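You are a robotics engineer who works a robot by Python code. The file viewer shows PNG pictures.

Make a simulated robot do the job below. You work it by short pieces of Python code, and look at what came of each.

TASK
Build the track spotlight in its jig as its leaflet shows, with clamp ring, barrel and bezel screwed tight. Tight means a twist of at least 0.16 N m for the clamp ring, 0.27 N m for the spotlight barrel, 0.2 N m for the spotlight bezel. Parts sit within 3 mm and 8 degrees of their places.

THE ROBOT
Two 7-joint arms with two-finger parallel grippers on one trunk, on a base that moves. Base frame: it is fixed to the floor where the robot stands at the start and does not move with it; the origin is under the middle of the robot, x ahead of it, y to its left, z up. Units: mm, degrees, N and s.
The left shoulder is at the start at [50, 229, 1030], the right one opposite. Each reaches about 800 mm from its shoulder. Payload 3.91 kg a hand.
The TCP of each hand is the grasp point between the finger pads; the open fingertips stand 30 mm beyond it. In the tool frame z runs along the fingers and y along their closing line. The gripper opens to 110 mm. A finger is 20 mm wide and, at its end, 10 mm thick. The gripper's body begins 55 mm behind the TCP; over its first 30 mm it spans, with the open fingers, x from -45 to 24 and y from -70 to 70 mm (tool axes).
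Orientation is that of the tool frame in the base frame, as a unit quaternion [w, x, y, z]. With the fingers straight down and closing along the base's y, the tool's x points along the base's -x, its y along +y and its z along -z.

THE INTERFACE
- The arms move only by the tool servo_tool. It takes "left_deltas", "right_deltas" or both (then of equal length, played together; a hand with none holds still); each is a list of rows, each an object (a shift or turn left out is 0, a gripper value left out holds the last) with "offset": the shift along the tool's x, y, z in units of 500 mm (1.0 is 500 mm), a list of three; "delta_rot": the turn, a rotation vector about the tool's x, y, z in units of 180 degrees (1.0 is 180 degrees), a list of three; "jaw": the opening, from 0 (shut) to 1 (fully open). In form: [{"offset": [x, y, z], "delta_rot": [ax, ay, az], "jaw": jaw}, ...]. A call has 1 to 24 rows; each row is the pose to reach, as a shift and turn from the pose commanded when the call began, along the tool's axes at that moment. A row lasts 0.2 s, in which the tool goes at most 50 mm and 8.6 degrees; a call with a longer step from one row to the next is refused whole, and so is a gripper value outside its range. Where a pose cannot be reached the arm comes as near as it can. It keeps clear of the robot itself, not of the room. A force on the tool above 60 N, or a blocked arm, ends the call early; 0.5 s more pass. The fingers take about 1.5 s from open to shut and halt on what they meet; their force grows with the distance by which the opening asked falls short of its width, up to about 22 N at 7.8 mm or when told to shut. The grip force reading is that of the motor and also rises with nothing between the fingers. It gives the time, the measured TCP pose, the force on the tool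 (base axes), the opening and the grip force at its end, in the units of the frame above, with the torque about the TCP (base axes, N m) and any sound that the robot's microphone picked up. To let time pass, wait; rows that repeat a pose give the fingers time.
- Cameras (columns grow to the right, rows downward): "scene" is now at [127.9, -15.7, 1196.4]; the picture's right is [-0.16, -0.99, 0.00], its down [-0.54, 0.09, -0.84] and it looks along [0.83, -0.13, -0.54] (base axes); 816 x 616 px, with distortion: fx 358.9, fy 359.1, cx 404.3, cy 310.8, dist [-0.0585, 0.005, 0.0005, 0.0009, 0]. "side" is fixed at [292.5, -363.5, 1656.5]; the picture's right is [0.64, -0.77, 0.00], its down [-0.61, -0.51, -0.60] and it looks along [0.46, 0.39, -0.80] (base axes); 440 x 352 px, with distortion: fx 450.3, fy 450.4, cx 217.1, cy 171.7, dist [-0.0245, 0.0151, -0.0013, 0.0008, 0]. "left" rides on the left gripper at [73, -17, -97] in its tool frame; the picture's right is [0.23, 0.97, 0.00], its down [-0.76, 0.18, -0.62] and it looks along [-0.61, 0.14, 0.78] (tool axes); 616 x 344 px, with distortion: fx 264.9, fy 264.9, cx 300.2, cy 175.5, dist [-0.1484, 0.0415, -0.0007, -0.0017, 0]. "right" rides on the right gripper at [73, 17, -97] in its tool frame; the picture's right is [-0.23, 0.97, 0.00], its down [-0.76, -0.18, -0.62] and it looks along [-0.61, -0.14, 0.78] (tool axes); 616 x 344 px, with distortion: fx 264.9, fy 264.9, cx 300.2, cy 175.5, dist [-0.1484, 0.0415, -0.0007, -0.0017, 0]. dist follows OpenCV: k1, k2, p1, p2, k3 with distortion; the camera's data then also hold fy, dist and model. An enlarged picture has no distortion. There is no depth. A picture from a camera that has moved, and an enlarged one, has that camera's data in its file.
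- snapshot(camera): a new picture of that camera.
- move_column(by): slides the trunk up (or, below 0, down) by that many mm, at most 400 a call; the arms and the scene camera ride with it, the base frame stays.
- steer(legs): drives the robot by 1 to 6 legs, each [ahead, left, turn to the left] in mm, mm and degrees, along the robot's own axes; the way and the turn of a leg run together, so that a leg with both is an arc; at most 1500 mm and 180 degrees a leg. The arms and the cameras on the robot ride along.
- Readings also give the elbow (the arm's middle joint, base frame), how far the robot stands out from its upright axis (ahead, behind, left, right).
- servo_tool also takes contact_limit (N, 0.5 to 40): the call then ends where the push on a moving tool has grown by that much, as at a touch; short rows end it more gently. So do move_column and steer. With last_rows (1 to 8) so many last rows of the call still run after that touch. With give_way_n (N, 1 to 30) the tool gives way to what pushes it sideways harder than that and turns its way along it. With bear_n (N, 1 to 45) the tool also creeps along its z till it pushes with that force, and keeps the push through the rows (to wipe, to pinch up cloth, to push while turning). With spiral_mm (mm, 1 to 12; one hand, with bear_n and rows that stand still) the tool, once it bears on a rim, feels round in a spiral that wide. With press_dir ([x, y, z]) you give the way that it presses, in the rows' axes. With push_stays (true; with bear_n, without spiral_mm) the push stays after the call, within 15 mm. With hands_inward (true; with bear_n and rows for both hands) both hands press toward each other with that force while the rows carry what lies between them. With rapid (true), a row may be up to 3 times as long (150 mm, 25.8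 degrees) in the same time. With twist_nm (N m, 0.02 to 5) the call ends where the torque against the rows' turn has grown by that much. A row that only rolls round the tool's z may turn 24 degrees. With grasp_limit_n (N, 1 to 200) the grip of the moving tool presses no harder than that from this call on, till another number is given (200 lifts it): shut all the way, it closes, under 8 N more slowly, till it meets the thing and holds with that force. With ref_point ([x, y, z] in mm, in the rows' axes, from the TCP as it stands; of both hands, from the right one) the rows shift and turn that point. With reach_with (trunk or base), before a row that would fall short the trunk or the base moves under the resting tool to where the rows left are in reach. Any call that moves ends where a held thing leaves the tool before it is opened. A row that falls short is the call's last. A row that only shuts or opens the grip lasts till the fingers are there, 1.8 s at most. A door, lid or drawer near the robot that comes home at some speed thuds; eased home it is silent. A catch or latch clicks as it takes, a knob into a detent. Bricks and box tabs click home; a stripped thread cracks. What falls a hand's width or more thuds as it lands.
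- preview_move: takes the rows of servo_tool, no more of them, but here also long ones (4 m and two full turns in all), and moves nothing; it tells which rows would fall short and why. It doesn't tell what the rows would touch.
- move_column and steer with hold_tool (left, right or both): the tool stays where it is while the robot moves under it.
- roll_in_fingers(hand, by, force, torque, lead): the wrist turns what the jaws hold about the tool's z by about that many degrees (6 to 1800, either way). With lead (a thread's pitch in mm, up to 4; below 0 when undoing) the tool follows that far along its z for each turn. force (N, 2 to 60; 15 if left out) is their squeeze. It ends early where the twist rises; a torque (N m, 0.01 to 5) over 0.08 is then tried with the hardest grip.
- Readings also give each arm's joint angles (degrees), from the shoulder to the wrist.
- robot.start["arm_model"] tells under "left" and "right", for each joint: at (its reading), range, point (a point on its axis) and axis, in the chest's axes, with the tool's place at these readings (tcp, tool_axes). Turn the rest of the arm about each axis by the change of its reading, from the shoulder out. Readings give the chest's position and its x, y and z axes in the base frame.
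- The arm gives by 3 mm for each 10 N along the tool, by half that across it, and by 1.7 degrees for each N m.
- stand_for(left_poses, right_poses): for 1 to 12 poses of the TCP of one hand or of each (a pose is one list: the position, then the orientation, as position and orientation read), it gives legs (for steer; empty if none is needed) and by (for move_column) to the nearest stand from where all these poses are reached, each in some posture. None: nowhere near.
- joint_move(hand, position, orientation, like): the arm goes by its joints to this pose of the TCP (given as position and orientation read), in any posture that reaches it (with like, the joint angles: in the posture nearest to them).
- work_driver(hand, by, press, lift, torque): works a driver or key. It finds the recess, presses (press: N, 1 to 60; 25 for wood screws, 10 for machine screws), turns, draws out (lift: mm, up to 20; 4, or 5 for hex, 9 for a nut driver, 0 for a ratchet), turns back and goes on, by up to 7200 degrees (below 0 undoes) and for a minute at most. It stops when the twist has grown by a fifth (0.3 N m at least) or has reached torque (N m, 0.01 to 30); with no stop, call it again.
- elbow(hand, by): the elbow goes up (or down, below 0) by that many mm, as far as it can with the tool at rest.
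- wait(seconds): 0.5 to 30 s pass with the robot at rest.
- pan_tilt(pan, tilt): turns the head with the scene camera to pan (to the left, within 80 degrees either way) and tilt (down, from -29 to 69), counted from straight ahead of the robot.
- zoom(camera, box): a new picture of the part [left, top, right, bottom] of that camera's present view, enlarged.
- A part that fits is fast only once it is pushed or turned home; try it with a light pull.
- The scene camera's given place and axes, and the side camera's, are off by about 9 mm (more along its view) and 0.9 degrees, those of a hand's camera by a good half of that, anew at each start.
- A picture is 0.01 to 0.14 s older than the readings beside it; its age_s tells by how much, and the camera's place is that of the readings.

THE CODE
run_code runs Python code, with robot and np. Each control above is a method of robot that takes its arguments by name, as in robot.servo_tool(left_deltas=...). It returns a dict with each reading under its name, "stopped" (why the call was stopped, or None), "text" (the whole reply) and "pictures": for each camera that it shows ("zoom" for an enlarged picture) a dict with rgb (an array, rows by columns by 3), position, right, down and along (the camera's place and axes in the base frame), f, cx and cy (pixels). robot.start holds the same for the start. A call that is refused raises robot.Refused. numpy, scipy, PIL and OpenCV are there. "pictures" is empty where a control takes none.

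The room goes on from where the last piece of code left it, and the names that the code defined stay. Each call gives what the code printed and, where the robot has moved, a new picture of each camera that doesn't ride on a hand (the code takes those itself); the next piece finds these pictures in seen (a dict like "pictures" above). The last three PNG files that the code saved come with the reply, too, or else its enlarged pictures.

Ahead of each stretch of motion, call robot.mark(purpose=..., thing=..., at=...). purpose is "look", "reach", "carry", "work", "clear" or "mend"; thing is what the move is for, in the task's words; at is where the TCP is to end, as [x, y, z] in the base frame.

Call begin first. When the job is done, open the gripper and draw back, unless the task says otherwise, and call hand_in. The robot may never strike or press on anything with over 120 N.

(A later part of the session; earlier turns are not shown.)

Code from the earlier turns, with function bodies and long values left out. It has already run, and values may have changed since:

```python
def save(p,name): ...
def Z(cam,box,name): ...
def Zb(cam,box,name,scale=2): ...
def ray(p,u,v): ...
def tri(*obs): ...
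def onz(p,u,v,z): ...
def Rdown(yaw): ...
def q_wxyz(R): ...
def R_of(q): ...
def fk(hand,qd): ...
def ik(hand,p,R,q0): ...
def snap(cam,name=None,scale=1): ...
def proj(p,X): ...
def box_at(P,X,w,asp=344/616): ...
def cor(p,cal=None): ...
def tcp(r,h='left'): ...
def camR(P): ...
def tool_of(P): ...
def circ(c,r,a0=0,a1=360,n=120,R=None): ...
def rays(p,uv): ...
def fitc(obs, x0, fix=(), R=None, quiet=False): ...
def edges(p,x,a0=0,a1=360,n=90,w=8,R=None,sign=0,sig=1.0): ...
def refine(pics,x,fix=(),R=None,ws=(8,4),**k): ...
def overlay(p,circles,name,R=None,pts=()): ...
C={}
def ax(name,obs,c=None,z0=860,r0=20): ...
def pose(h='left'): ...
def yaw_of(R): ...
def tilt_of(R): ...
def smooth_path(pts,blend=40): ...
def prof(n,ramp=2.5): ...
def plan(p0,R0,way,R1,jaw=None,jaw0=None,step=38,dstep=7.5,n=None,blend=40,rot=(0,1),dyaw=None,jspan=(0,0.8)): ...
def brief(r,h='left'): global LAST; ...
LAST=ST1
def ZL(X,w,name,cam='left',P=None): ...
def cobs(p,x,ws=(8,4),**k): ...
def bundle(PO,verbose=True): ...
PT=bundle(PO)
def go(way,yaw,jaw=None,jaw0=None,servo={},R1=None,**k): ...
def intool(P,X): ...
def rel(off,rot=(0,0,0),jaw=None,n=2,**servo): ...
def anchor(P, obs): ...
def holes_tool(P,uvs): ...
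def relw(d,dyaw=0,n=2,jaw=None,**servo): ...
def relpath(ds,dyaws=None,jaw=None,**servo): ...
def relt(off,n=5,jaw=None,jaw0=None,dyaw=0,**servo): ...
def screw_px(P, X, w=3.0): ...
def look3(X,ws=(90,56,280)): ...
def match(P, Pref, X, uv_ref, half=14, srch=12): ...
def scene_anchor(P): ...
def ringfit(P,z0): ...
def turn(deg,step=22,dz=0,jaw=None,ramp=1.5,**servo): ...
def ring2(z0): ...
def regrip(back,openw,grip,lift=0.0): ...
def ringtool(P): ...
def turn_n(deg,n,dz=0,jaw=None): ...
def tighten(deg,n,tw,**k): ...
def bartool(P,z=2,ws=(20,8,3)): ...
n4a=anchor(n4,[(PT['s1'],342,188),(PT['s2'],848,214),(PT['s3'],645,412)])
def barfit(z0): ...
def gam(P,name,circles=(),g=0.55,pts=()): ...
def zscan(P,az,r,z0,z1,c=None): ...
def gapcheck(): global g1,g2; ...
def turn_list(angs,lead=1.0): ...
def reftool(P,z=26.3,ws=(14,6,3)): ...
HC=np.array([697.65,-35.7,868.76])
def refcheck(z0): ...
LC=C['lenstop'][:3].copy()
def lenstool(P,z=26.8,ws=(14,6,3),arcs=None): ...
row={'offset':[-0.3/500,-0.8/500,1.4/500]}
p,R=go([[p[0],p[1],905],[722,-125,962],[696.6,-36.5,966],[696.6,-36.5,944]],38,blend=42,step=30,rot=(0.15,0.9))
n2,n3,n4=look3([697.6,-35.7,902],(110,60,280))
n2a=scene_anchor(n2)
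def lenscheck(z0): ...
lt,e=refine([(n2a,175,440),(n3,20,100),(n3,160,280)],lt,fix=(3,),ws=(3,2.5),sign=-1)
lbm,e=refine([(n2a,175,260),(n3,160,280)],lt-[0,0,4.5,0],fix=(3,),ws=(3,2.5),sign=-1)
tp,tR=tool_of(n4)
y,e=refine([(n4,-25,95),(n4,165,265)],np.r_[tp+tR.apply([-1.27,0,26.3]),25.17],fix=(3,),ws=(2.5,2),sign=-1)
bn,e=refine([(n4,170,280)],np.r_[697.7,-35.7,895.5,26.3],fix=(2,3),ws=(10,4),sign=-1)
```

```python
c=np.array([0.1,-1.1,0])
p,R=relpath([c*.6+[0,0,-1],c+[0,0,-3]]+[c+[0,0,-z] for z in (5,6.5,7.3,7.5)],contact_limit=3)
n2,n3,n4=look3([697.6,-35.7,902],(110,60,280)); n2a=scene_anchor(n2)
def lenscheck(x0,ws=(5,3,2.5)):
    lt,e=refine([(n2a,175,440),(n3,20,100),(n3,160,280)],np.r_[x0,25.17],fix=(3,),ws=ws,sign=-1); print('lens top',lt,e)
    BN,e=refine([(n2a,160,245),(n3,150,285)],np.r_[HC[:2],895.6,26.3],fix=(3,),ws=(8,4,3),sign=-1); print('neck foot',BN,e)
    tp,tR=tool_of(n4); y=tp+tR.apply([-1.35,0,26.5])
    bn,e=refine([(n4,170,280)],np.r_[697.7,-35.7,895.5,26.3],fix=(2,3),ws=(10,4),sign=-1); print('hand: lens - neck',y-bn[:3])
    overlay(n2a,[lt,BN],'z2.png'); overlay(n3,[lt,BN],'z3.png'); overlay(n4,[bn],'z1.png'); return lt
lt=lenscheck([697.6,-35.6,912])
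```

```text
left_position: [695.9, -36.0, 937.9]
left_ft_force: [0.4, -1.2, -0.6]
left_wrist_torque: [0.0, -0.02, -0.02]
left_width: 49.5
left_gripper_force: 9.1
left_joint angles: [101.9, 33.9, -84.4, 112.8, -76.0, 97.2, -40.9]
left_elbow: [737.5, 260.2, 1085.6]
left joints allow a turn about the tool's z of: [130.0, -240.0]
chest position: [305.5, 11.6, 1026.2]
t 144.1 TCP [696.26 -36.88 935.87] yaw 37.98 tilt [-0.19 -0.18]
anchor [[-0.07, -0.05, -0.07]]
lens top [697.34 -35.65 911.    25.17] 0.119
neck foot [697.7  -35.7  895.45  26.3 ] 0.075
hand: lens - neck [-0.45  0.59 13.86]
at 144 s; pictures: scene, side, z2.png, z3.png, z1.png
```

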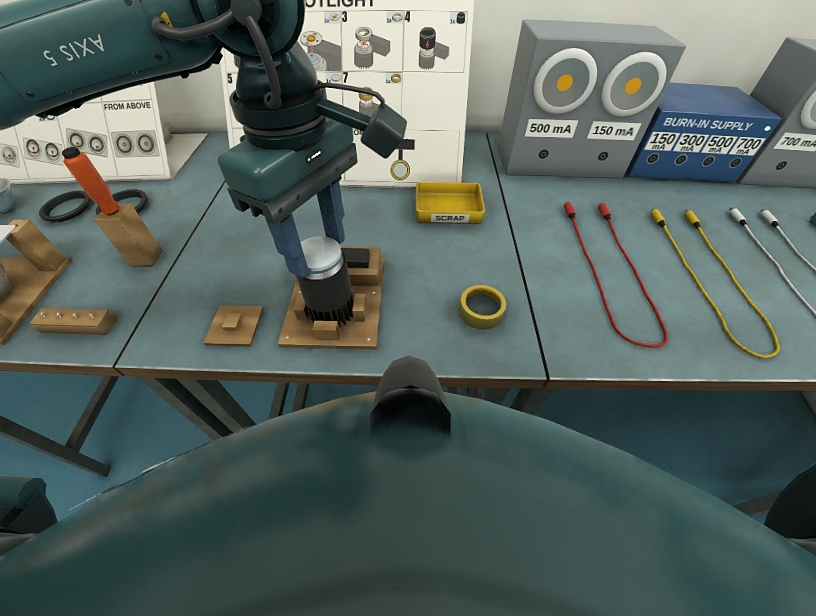

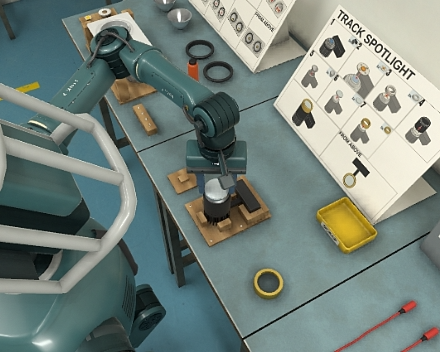

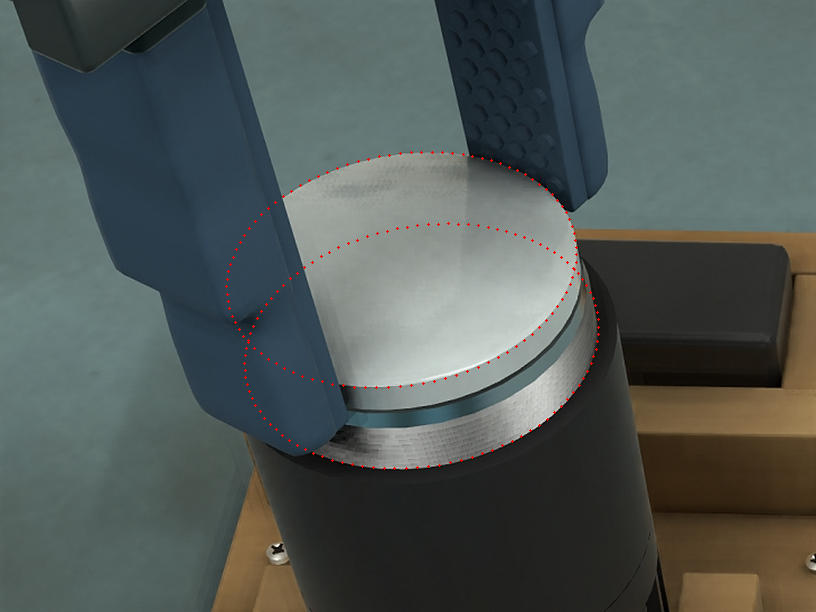

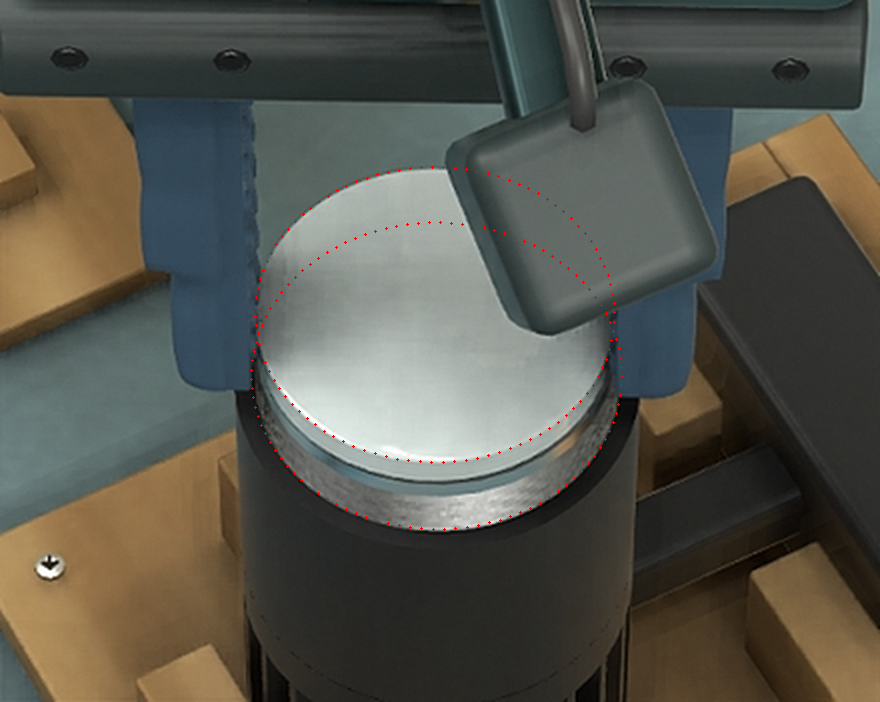

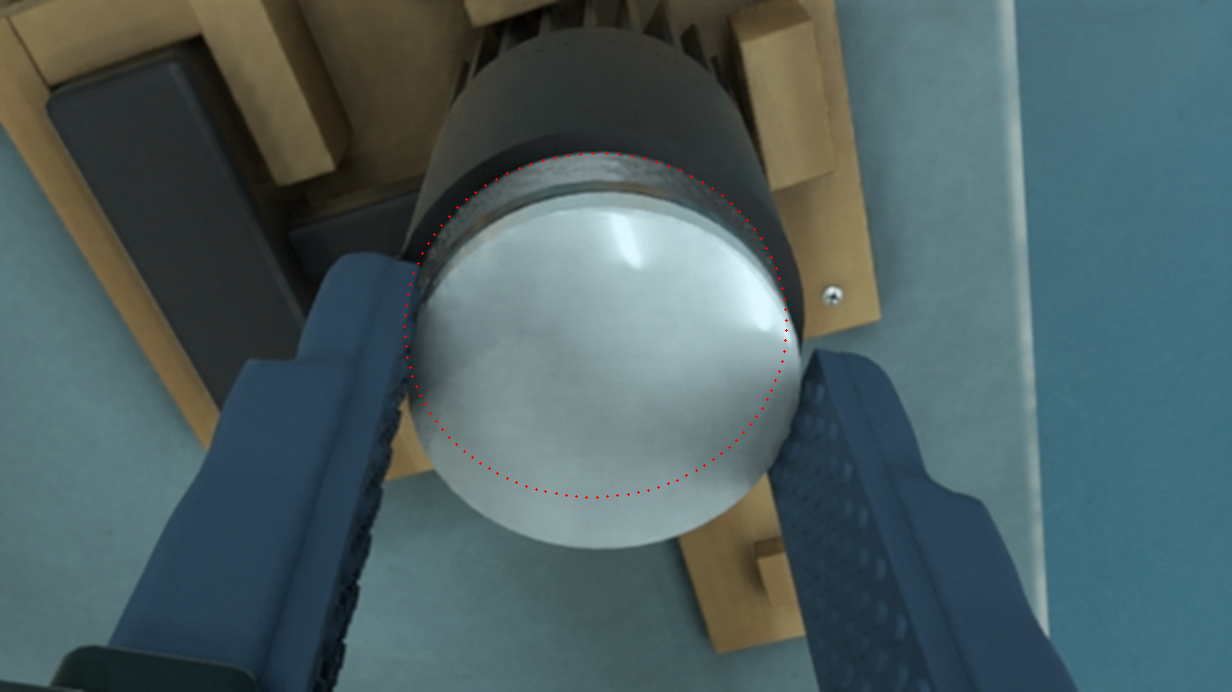

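```python
robot.mark(purpose='clear',thing='lens',at=[696.4,-36.7,936])
p,R=relpath([[0.1,0,-0.4]]*3,jaw=[0,0,0.57])
ZC=C['beztop'][:3].copy()
robot.mark(purpose='reach',thing='spotlight bezel',at=[636,-218.7,834])
p,R=go([[p[0],p[1],966],[668,-122,960],[ZC[0],ZC[1],905],[ZC[0],ZC[1],857]],88,jaw=0.68,jaw0=0.57,blend=40,step=34,rot=(0.12,0.92))
n2a=scene_anchor(ZL([697.6,-35.7,897],110,'z2.png','scene')); n3=ZL([697.6,-35.7,897],60,'z3.png','side'); n4=ZL(ZC,250,'z1.png')
lt,e=refine([n2a,n3],np.r_[697.5,-35.7,910.5,25.17],fix=(3,),ws=(4,3,2.5),sign=-1); print('lens top',lt,e)
BN,e=refine([(n2a,115,245),(n3,150,285)],np.r_[HC[:2],895.6,26.3],fix=(3,),ws=(8,4,3),sign=-1); print('neck foot',BN,e)
overlay(n2a,[lt,BN],'z2.png'); overlay(n3,[lt,BN],'z3.png')
def beztool(P,z,ws=(16,6,3)):
    tp,tR=tool_of(P)
    y,e=refine([P],np.r_[tp+tR.apply([0,0,z]),28.41],fix=(2,3),ws=ws,sign=-1)
    y,e=refine([P],y,fix=(3,),ws=(4,3),sign=-1); print('bezel',y,e,'in tool',intool(P,y)); return y
y=beztool(n4,p[2]-820.4); overlay(n4,[y],'z1.png')
```

```text
left_position: [696.0, -35.9, 937.9]
left_ft_force: [0.0, 0.9, 0.0]
left_mean force: [-0.32, 0.11, -0.06]
left_wrist_torque: [-0.01, -0.04, 0.01]
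left_width: 62.4
left_gripper_force: 0.0
left_joint angles: [101.9, 33.9, -84.4, 112.8, -76.0, 97.2, -40.9]
left_elbow: [737.5, 260.2, 1085.6]
left joints allow a turn about the tool's z of: [130.0, -240.0]
chest position: [305.5, 11.6, 1026.2]
t 145.0 TCP [696.43 -36.76 935.86] yaw 38.00 tilt [-0.19 -0.18]
left_position: [638.4, -219.1, 855.0]
left_ft_force: [-0.2, -0.6, -0.1]
left_wrist_torque: [0.03, 0.0, 0.02]
left_width: 74.5
left_gripper_force: 0.1
left_joint angles: [99.6, -1.7, -96.7, 85.9, -79.7, 84.2, 15.9]
left_elbow: [706.0, 69.3, 1077.5]
left joints allow a turn about the tool's z of: [180.0, -160.0]
chest position: [305.5, 11.6, 1026.4]
t 147.7 TCP [ 637.67 -218.32  855.11] yaw 88.51 tilt [-0.02  0.39]
lens top [697.09 -35.6  910.69  25.17] 0.089
neck foot [697.63 -35.8  895.61  26.3 ] 0.083
bezel [ 635.37 -218.73  818.36   28.41] 0.043 in tool [ 0.72  2.28 36.75]
at 148 s; pictures: scene, side, z2.png, z3.png, z1.png
```

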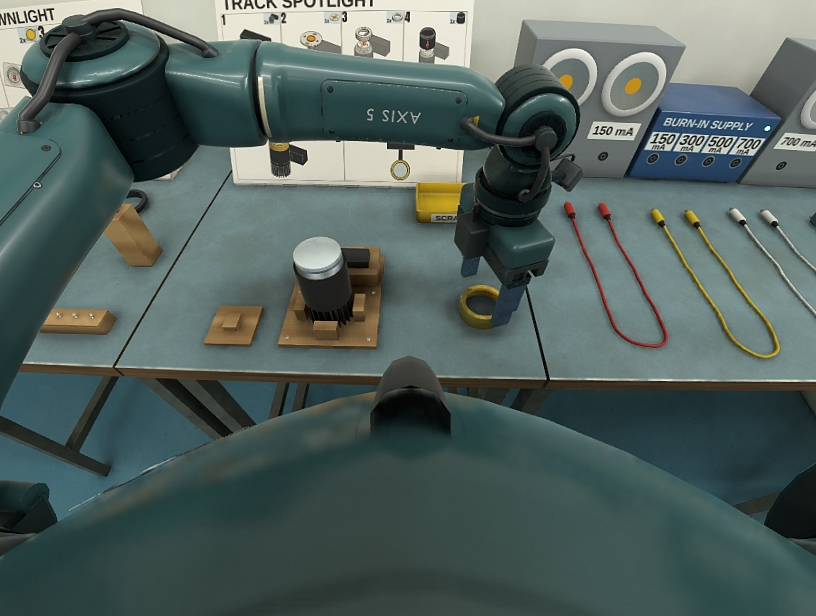

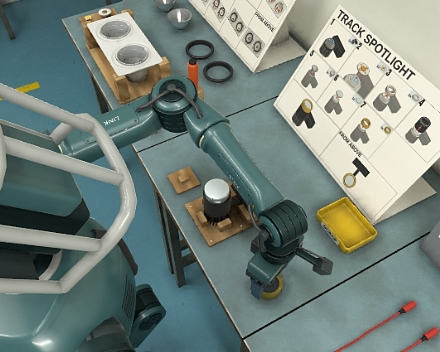

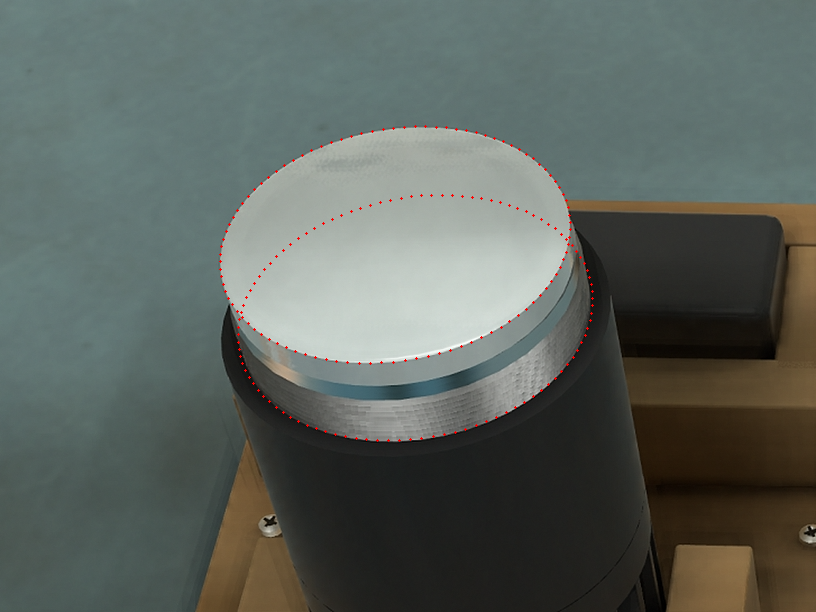

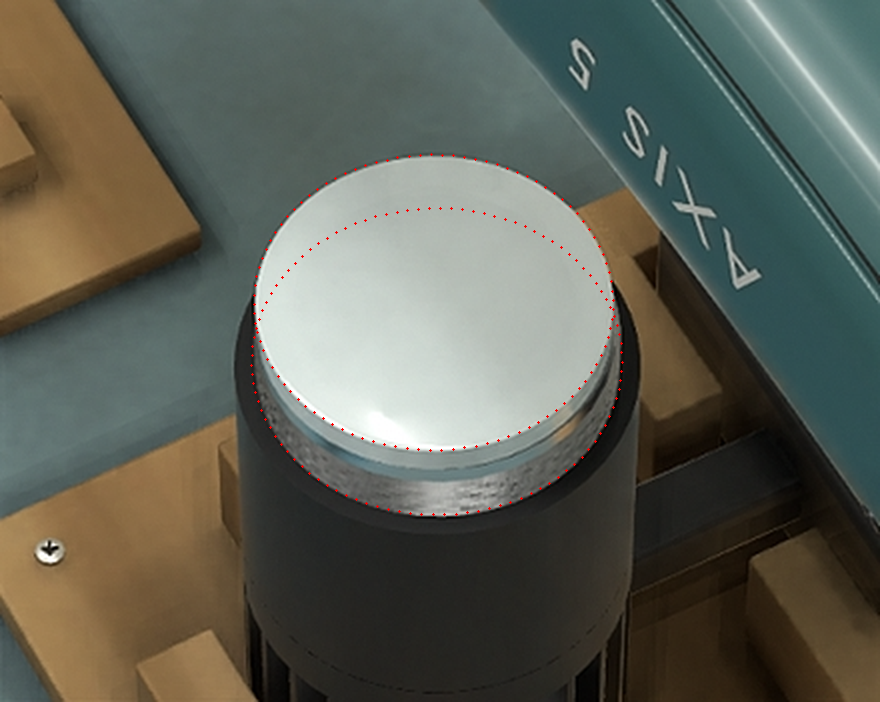

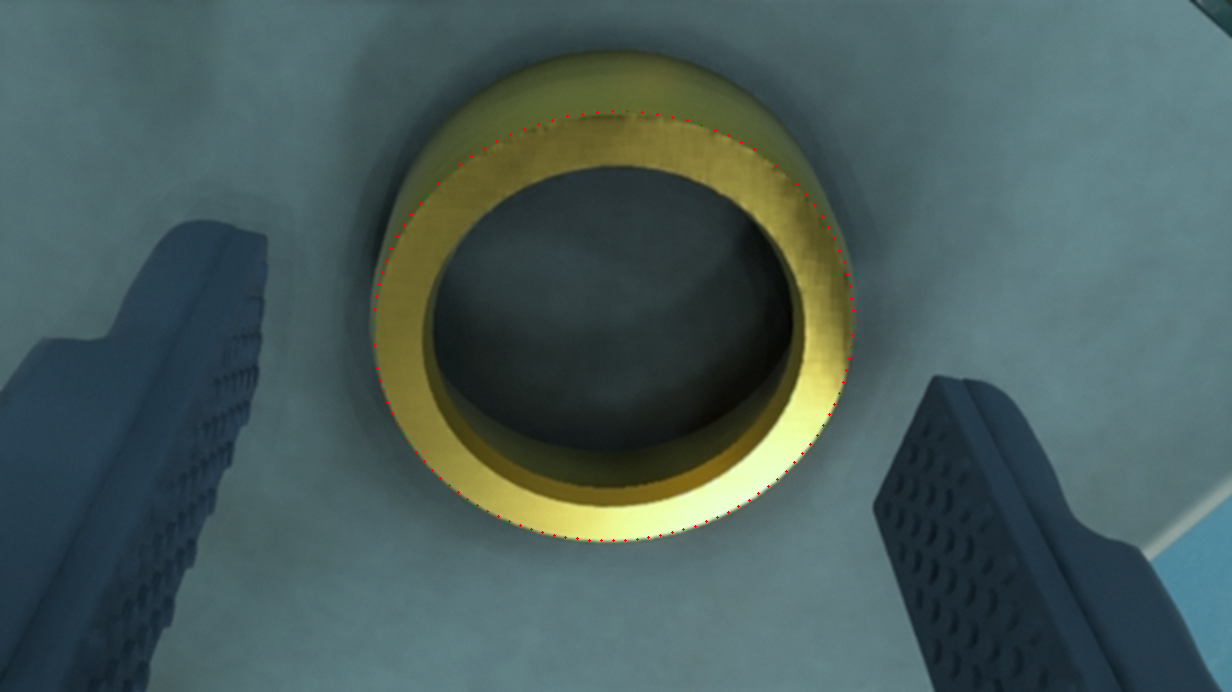

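```python
def beztool(P,z,ws=(10,5,3)):
    tp,tR=tool_of(P)
    y,e=refine([P],np.r_[tp+tR.apply(z),22.83],fix=(2,3),ws=ws,sign=1)
    y,e=refine([P],y,fix=(3,),ws=(3,2.5),sign=1); print('bezel',y,e,'in tool',intool(P,y)); return y
y=beztool(n4,[0.7,2.3,36.7],(4,3)); d=intool(n4,y)
p,R=relt([d[0]*0.9,d[1]*0.85,d[2]-15],n=6,jaw=0.6,jaw0=0.68)
n4=ZL(ZC,290,'z1.png'); y=beztool(n4,[0,0,15],(8,4,3)); overlay(n4,[y],'z1.png')
```

```text
bezel [ 635.26 -218.36  817.78   22.83] 0.025 in tool [ 0.36  2.4  37.33]
left_position: [636.3, -218.4, 834.7]
left_ft_force: [0.0, 0.2, 0.4]
left_wrist_torque: [0.0, -0.02, 0.03]
left_width: 66.2
left_gripper_force: 0.1
left_joint angles: [97.6, -2.0, -98.5, 86.2, -81.6, 82.2, 16.4]
left_elbow: [709.7, 69.3, 1064.9]
left joints allow a turn about the tool's z of: [180.0, -160.0]
chest position: [305.5, 11.6, 1026.4]
t 149.3 TCP [ 638.23 -220.29  834.89] yaw 88.39 tilt [0.04 0.39]
bezel [ 637.44 -220.18  819.6    22.83] 0.03 in tool [ 0.01  0.8  15.29]
at 149 s; pictures: scene, side, z1.png
```

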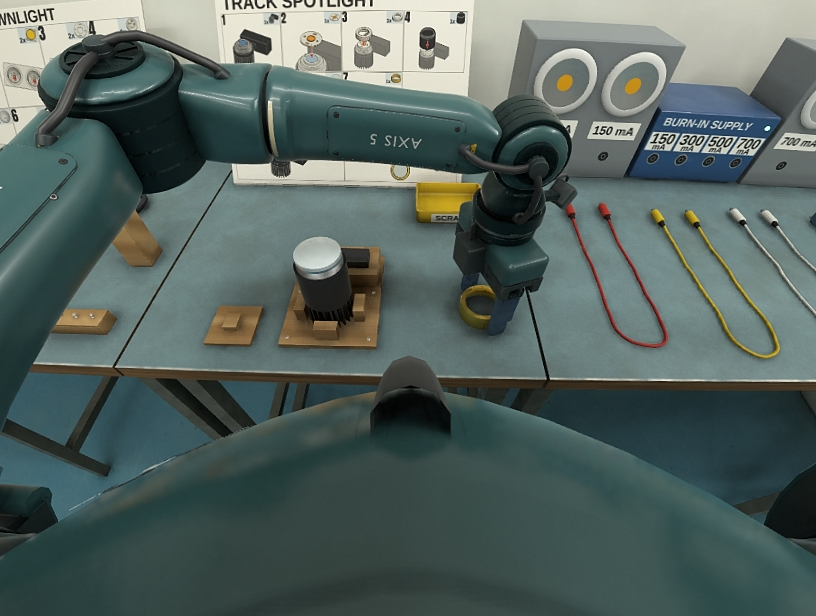

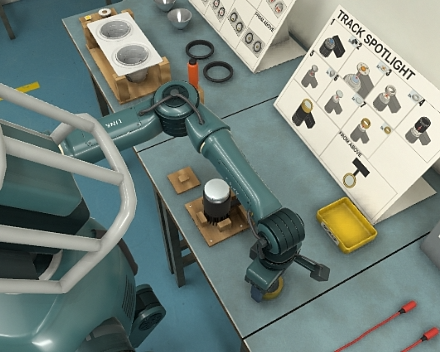

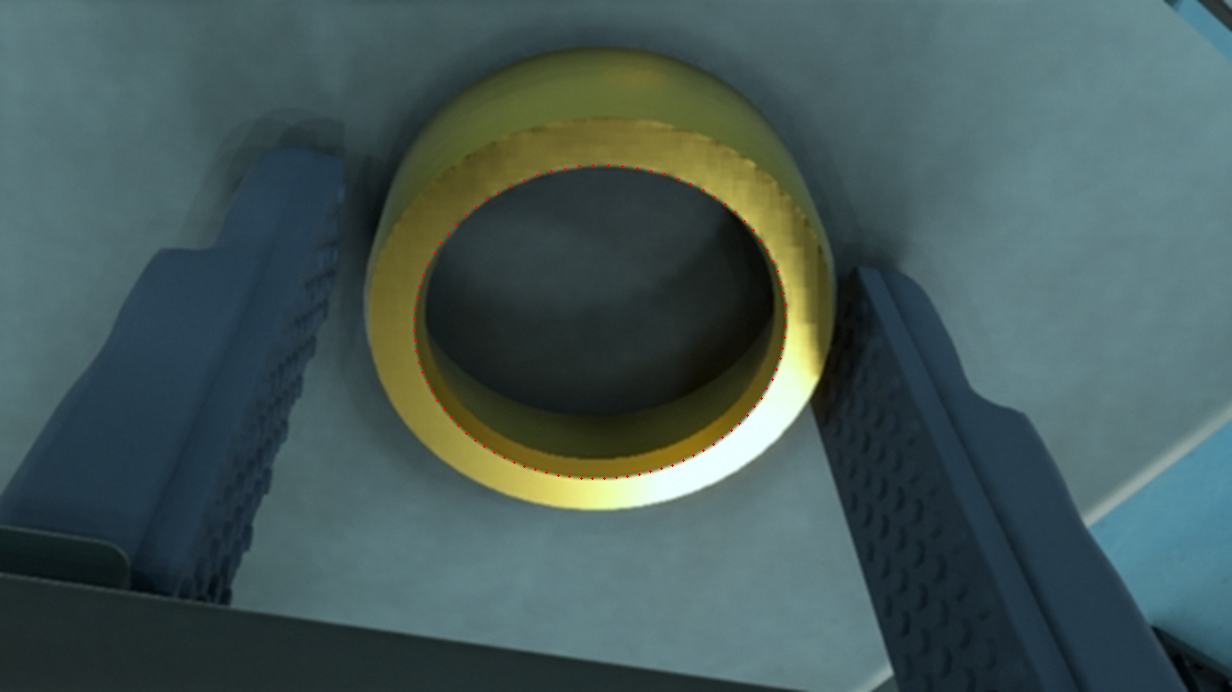

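```python
p,R=rel([0,0,0],jaw=0,n=1,grasp_limit_n=13)
assert 54<LAST['left_width']<60
robot.mark(purpose='carry',thing='spotlight bezel',at=[697.6,-35.7,934])
p,R=go([[p[0],p[1],910],[668,-122,970],[697.6,-35.7,974],[697.6,-35.7,951]],183,blend=42,step=32,dstep=8.3,rot=(0.06,0.97))
n2,n3,n4=look3([697.6,-35.7,905],(120,66,300)); n2a=scene_anchor(n2)
y=beztool(n4,[0,0,15.3],(5,3)); overlay(n4,[y],'z1.png')
```

```text
left_position: [636.3, -218.4, 834.7]
left_ft_force: [-0.1, 0.0, 0.2]
left_mean force: [-0.29, -0.1, 0.21]
left_wrist_torque: [0.0, -0.01, 0.0]
left_width: 57.5
left_gripper_force: 12.4
left_joint angles: [97.6, -2.1, -98.5, 86.2, -81.6, 82.2, 16.4]
left_elbow: [709.7, 69.3, 1064.9]
left joints allow a turn about the tool's z of: [180.0, -160.0]
chest position: [305.5, 11.5, 1026.4]
t 150.1 TCP [ 638.25 -220.37  834.8 ] yaw 88.38 tilt [0.04 0.4 ]
left_position: [694.5, -33.1, 951.1]
left_ft_force: [-1.0, 0.2, -0.7]
left_wrist_torque: [0.02, 0.02, -0.01]
left_width: 57.5
left_gripper_force: 12.6
left_joint angles: [116.4, 34.0, -98.4, 112.5, -67.3, 87.8, 100.2]
left_elbow: [712.9, 267.5, 1143.8]
left joints allow a turn about the tool's z of: [270.0, -100.0]
chest position: [305.4, 11.1, 1026.7]
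t 153.5 TCP [695.07 -33.09 951.71] yaw -177.24 tilt [-0.2  -0.18]
anchor [[0.08, 0.02, 0.07], [0.07, -0.1, 0.06]]
bezel [694.35 -33.2  935.92  22.83] 0.084 in tool [-0.66  0.02 15.8 ]
at 153 s; pictures: scene, side, z2.png, z3.png, z1.png
```

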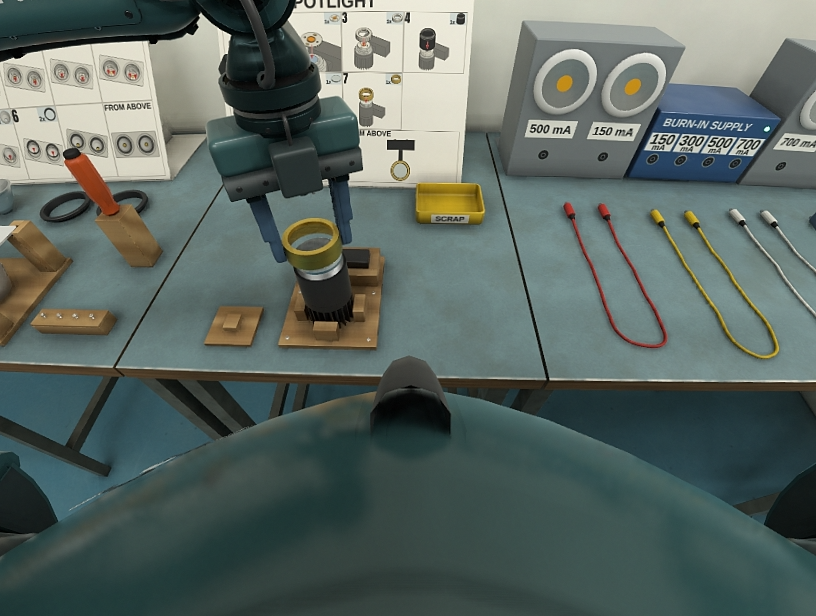

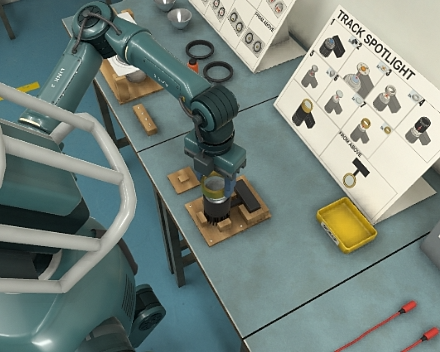

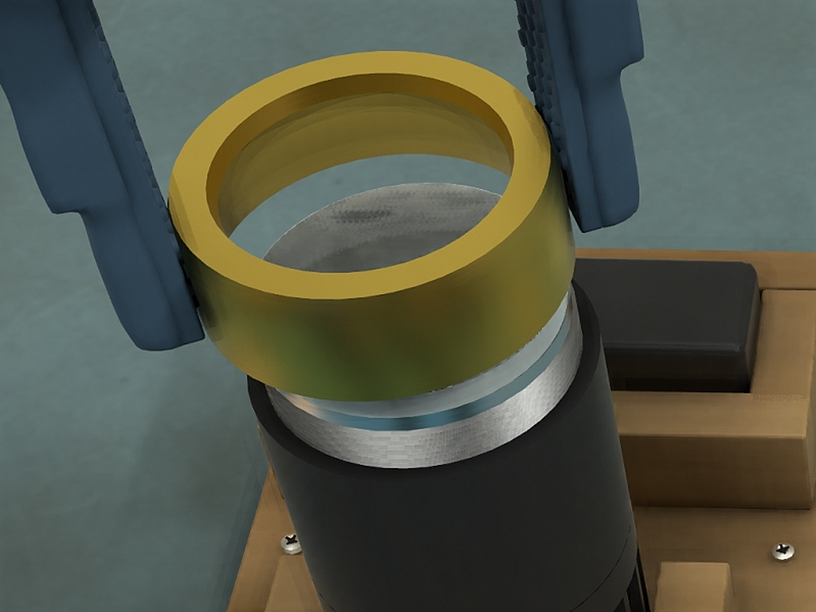

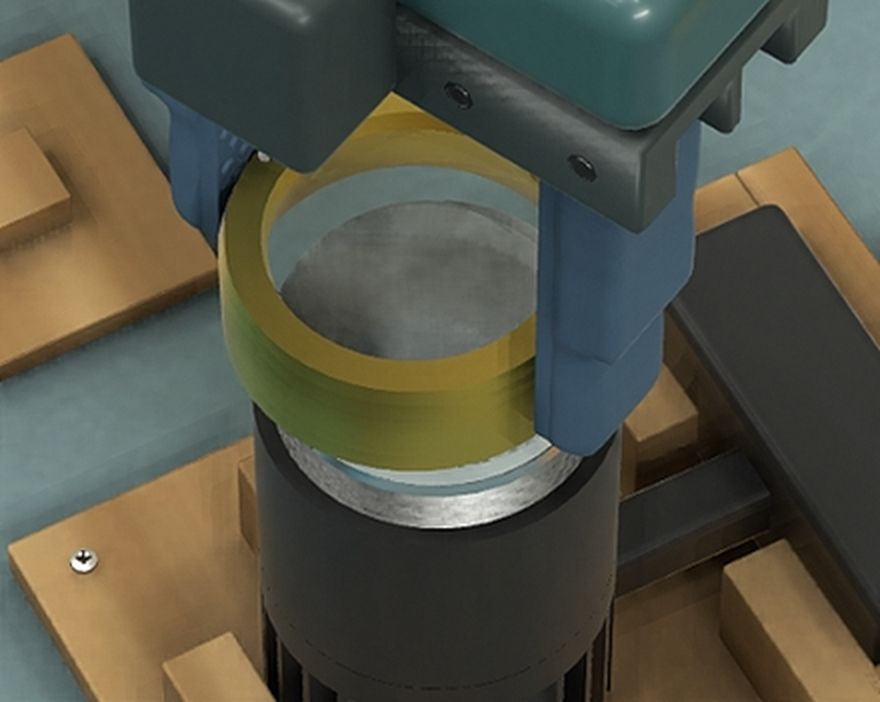

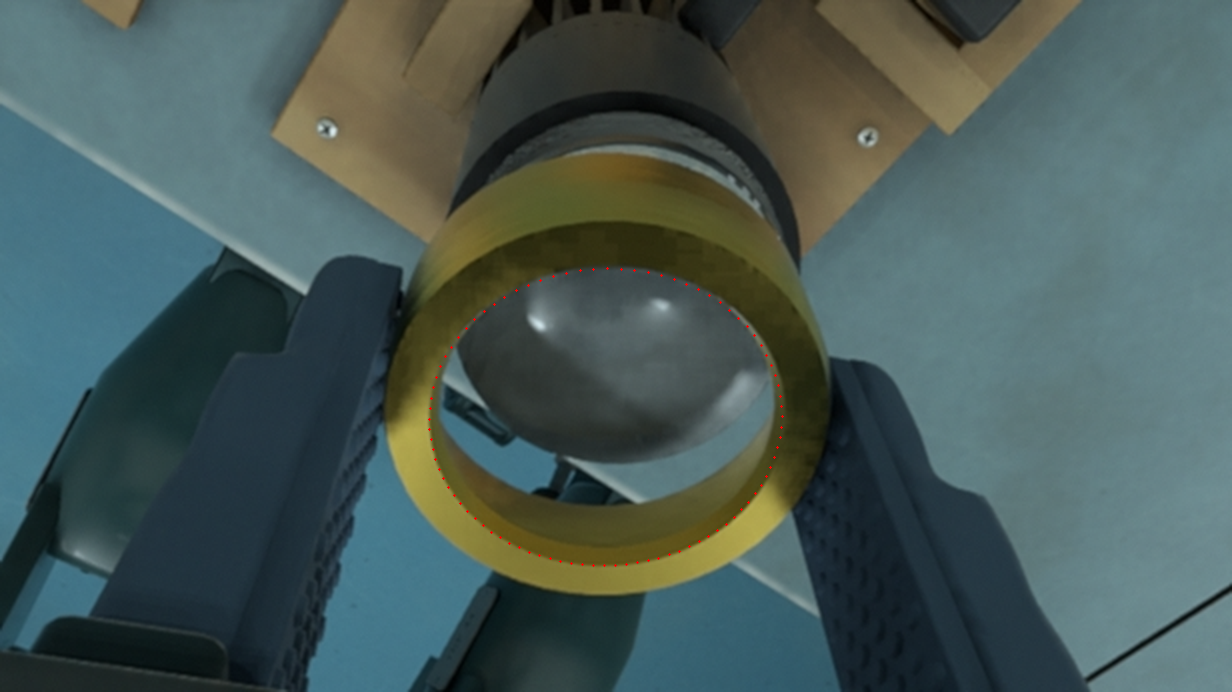

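```python
def bezcheck(x0,scr=None,ws=(10,5,3)):
    global n4a
    bi,e=refine([n2a,(n3,130,270)],np.r_[x0,22.83],fix=(3,),ws=ws); print('bezel inner top',bi,e)
    print('  scene only',refine([n2a],bi,fix=(3,),ws=(4,3)))
    BN,e=refine([(n2a,125,245),(n3,160,275)],np.r_[HC[:2],895.6,26.3],fix=(3,),ws=(6,4,3),sign=-1); print('neck foot',BN,e)
    n4a=anchor(n4,[(PT[k],*uv) for k,uv in scr.items()]) if scr else n4
    tp,tR=tool_of(n4a)
    yh,e=refine([n4a],np.r_[tp+tR.apply([0,0,15.3]),22.83],fix=(3,),ws=(5,3)); print('hand',yh,e,intool(n4a,yh))
    bb,e=refine([(n2a,135,235),(n3,165,270),(n4a,-25,55)],np.r_[bi[:2],bi[2]-20,28.9],ws=(5,3)); print('bottom',bb,e)
    bn,e=refine([(n2a,125,245),(n3,160,275),(n4a,-25,55)],BN,ws=(5,3),sign=-1); print('neck foot 3 views',bn,e)
    overlay(n2a,[bi,BN,bb],'z2.png'); overlay(n3,[bi,BN,bb],'z3.png'); overlay(n4a,[yh,bb,bn],'z1.png'); return bi
bi=bezcheck([694.8,-33.2,936],{'s1':(327,128),'s2':(867,137)})
```

```text
bezel inner top [694.44 -33.47 937.18  22.83] 0.144
  scene only (array([692.98, -33.23, 938.41,  22.83]), 0.047)
neck foot [697.64 -35.81 895.61  26.3 ] 0.066
anchor [[0.63, -0.21, -0.26], [0.57, -0.68, 0.11]]
hand [695.72 -33.56 936.67  22.83] 0.049 [ 0.11 -0.02 14.97]
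bottom [695.1  -33.39 917.19  29.8 ] 0.056
neck foot 3 views [697.87 -35.81 895.42  26.34] 0.093
at 153 s; pictures: z2.png, z3.png, z1.png
```

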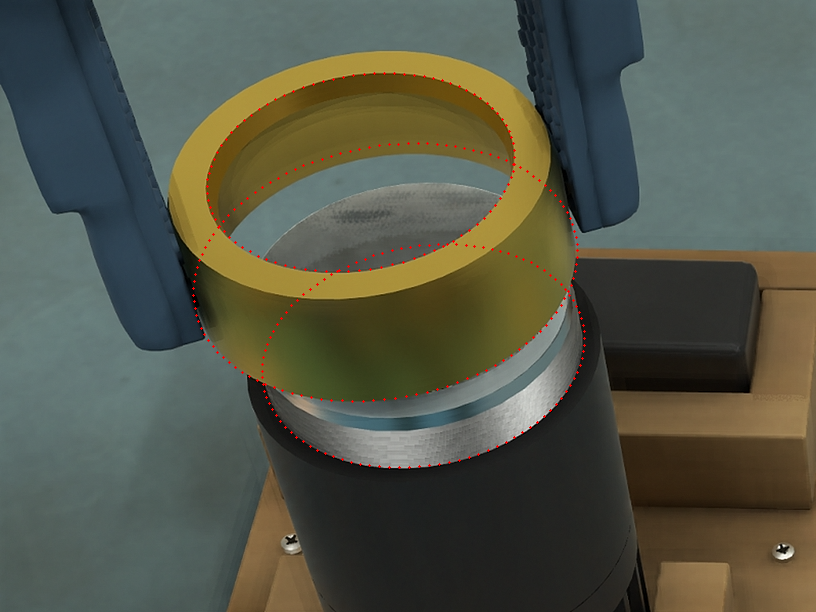

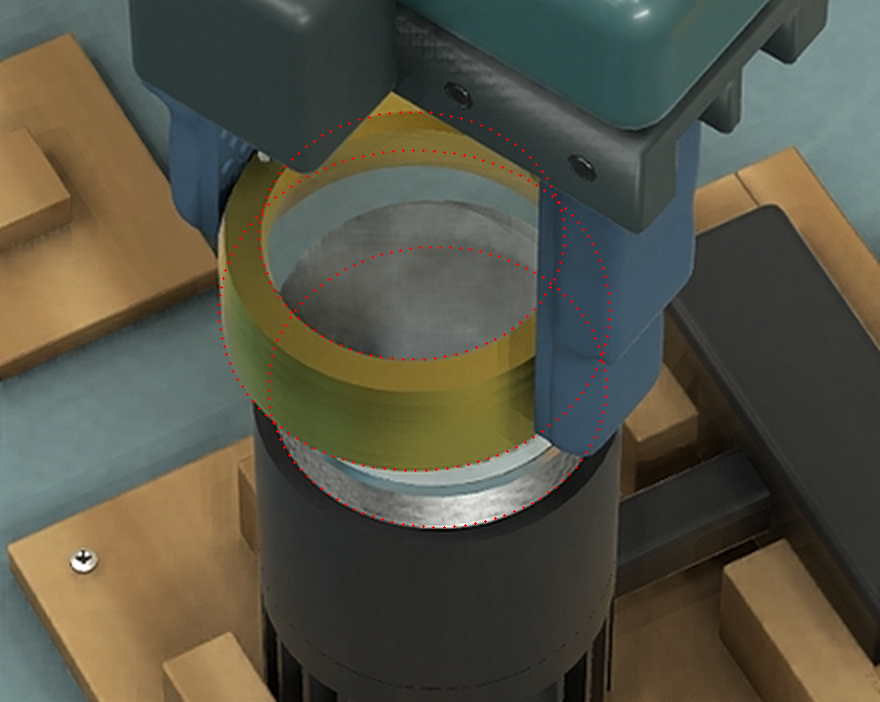

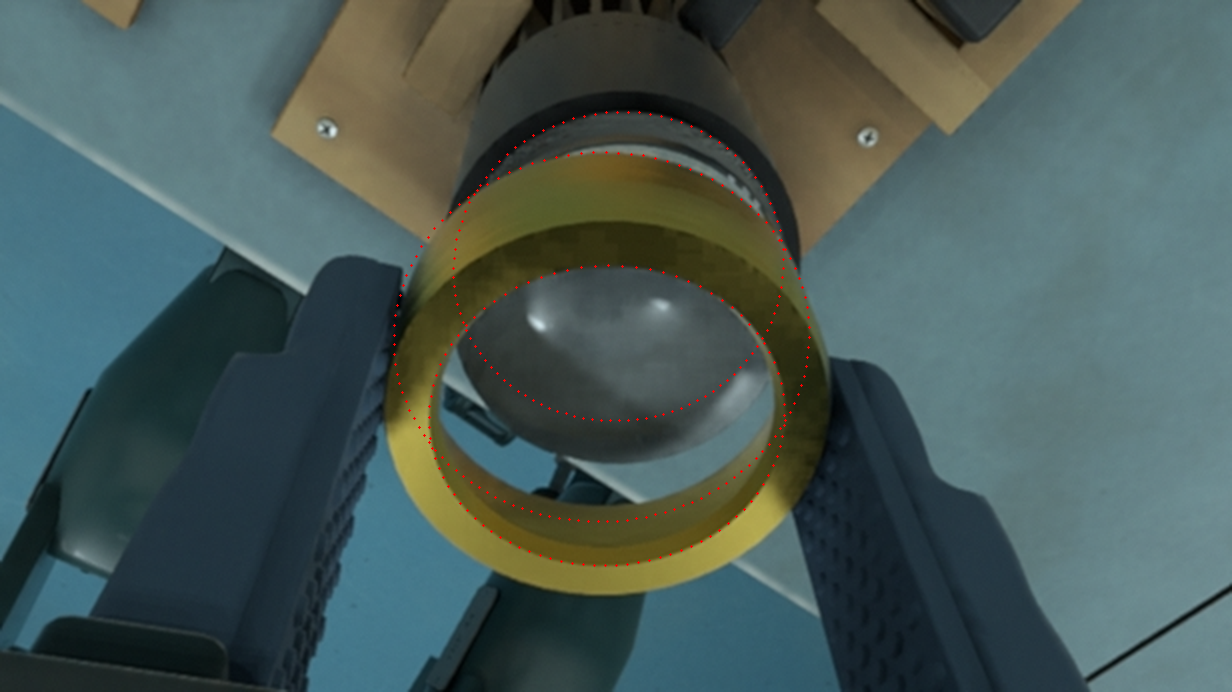

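```python
c=np.array([2.5,-2.25,0])
p,R=relpath([c*.45+[0,0,-0.8],c*.9+[0,0,-2.3],c+[0,0,-3.6],c+[0,0,-4.2]])
n2,n3,n4=look3([697.6,-35.7,905],(120,66,300)); n2a=scene_anchor(n2)
print(proj(cor(n4),[PT['s1'],PT['s2']]))
bi=bezcheck([697.3,-35.7,932.7],None)
```

```text
left_position: [697.6, -36.1, 946.7]
left_ft_force: [0.4, -0.4, -0.2]
left_wrist_torque: [0.03, 0.01, 0.01]
left_width: 57.5
left_gripper_force: 13.0
left_joint angles: [115.7, 33.7, -98.7, 111.9, -68.0, 87.5, 99.7]
left_elbow: [715.4, 269.1, 1144.1]
left joints allow a turn about the tool's z of: [270.0, -100.0]
chest position: [305.5, 11.2, 1026.7]
t 154.4 TCP [698.42 -34.97 946.83] yaw -177.30 tilt [ 0.02 -0.15]
anchor [[0.1, 0.05, 0.07], [0.07, -0.0, 0.06]]
[[314.29 146.93]
 [861.16 156.59]]
bezel inner top [698.42 -35.57 932.52  22.83] 0.168
  scene only (array([696.78, -35.3 , 933.91,  22.83]), 0.054)
neck foot [697.66 -35.79 895.57  26.3 ] 0.071
hand [698.46 -35.04 931.71  22.83] 0.063 [ 0.04  0.03 15.11]
bottom [698.85 -35.34 912.55  29.56] 0.091
neck foot 3 views [697.44 -35.84 895.62  26.15] 0.094
at 154 s; pictures: scene, side, z2.png, z3.png, z1.png
```

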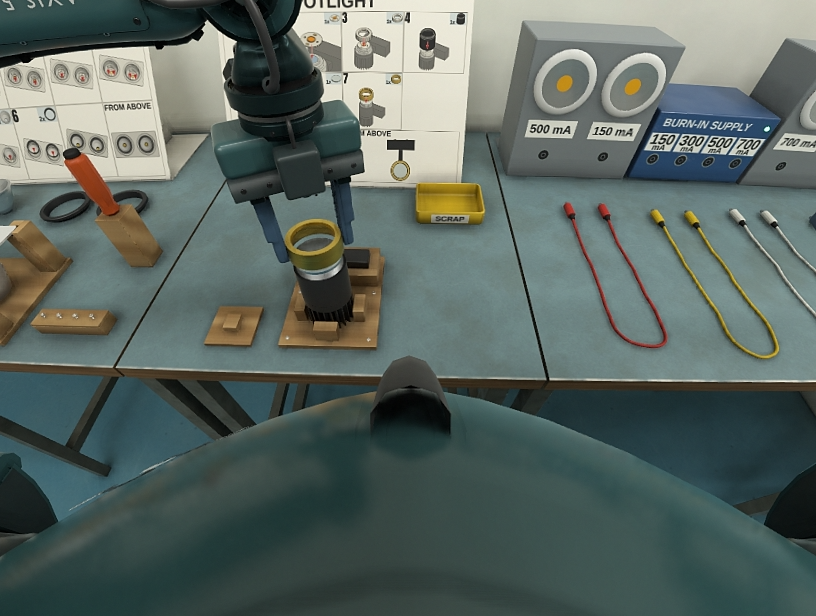

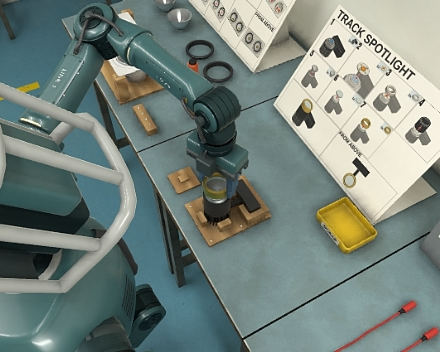

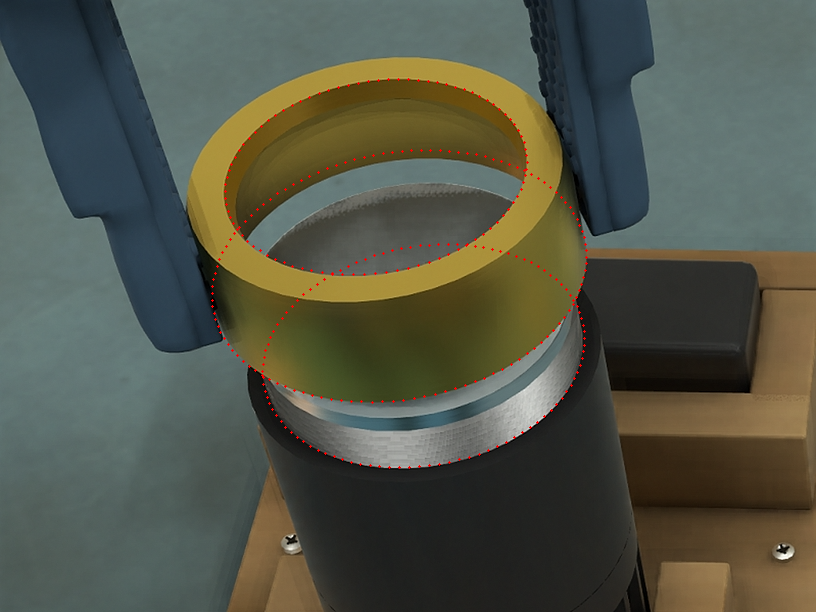

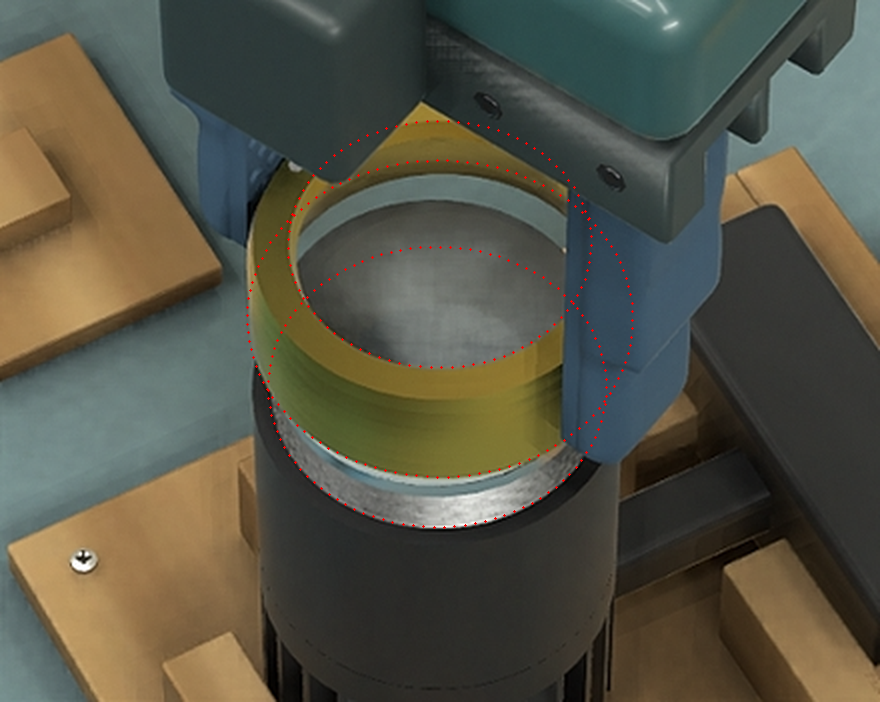

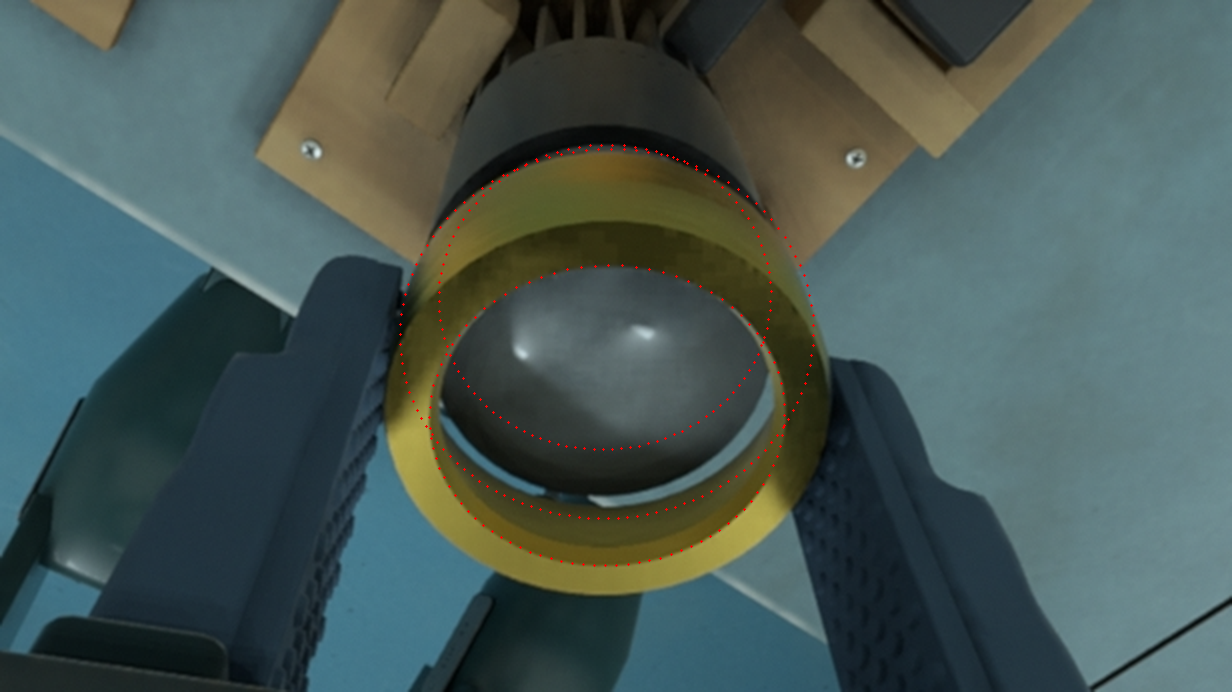

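```python
c=np.array([-0.7,-0.2,0])
p,R=relpath([c+[0,0,-z] for z in (0.4,1.0,2,3.5,5.5,7.5,9.5,11,12.3,13.2)],contact_limit=4)
n2,n3,n4=look3([697.6,-35.7,900],(120,66,300)); n2a=scene_anchor(n2)
def bez2(z0):
    bi,e=refine([n2a,(n3,130,270)],np.r_[697.7,-35.8,z0,22.83],fix=(3,),ws=(10,5,3)); print('bezel inner top',bi,e)
    zscan(n2a,179,29,888,908,bi); zscan(n3,219,29,888,908,bi)
    gam(n2a,'z2.png',[bi],g=0.75); gam(n3,'z3.png',[bi],g=0.75); return bi
bi=bez2(p[2]-15)
```

```text
left_position: [697.4, -34.9, 932.4]
left_ft_force: [0.6, -0.9, -2.6]
left_wrist_torque: [0.03, 0.07, -0.03]
left_width: 57.5
left_gripper_force: 12.4
left_joint angles: [114.4, 33.7, -99.6, 112.9, -69.6, 86.1, 100.4]
left_elbow: [718.9, 264.6, 1133.4]
left joints allow a turn about the tool's z of: [270.0, -100.0]
chest position: [305.6, 11.1, 1026.7]
t 156.8 TCP [697.6  -35.98 931.87] yaw -177.26 tilt [-0.12 -0.06]
anchor [[-0.0, -0.01, 0.0], [0.0, -0.08, -0.0]]
bezel inner top [697.23 -35.72 918.4   22.83] 0.114
[(895.7, -2.9), (896.7, -1.1), (897.8, -0.6), (898.4, 12.2), (898.9, -0.8)]
[(894.3, 0.4), (895.4, -3.3), (896.7, -1.5), (897.8, 9.9), (898.9, -1.4)]
at 157 s; pictures: scene, side, z1.png, z2.png, z3.png
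```

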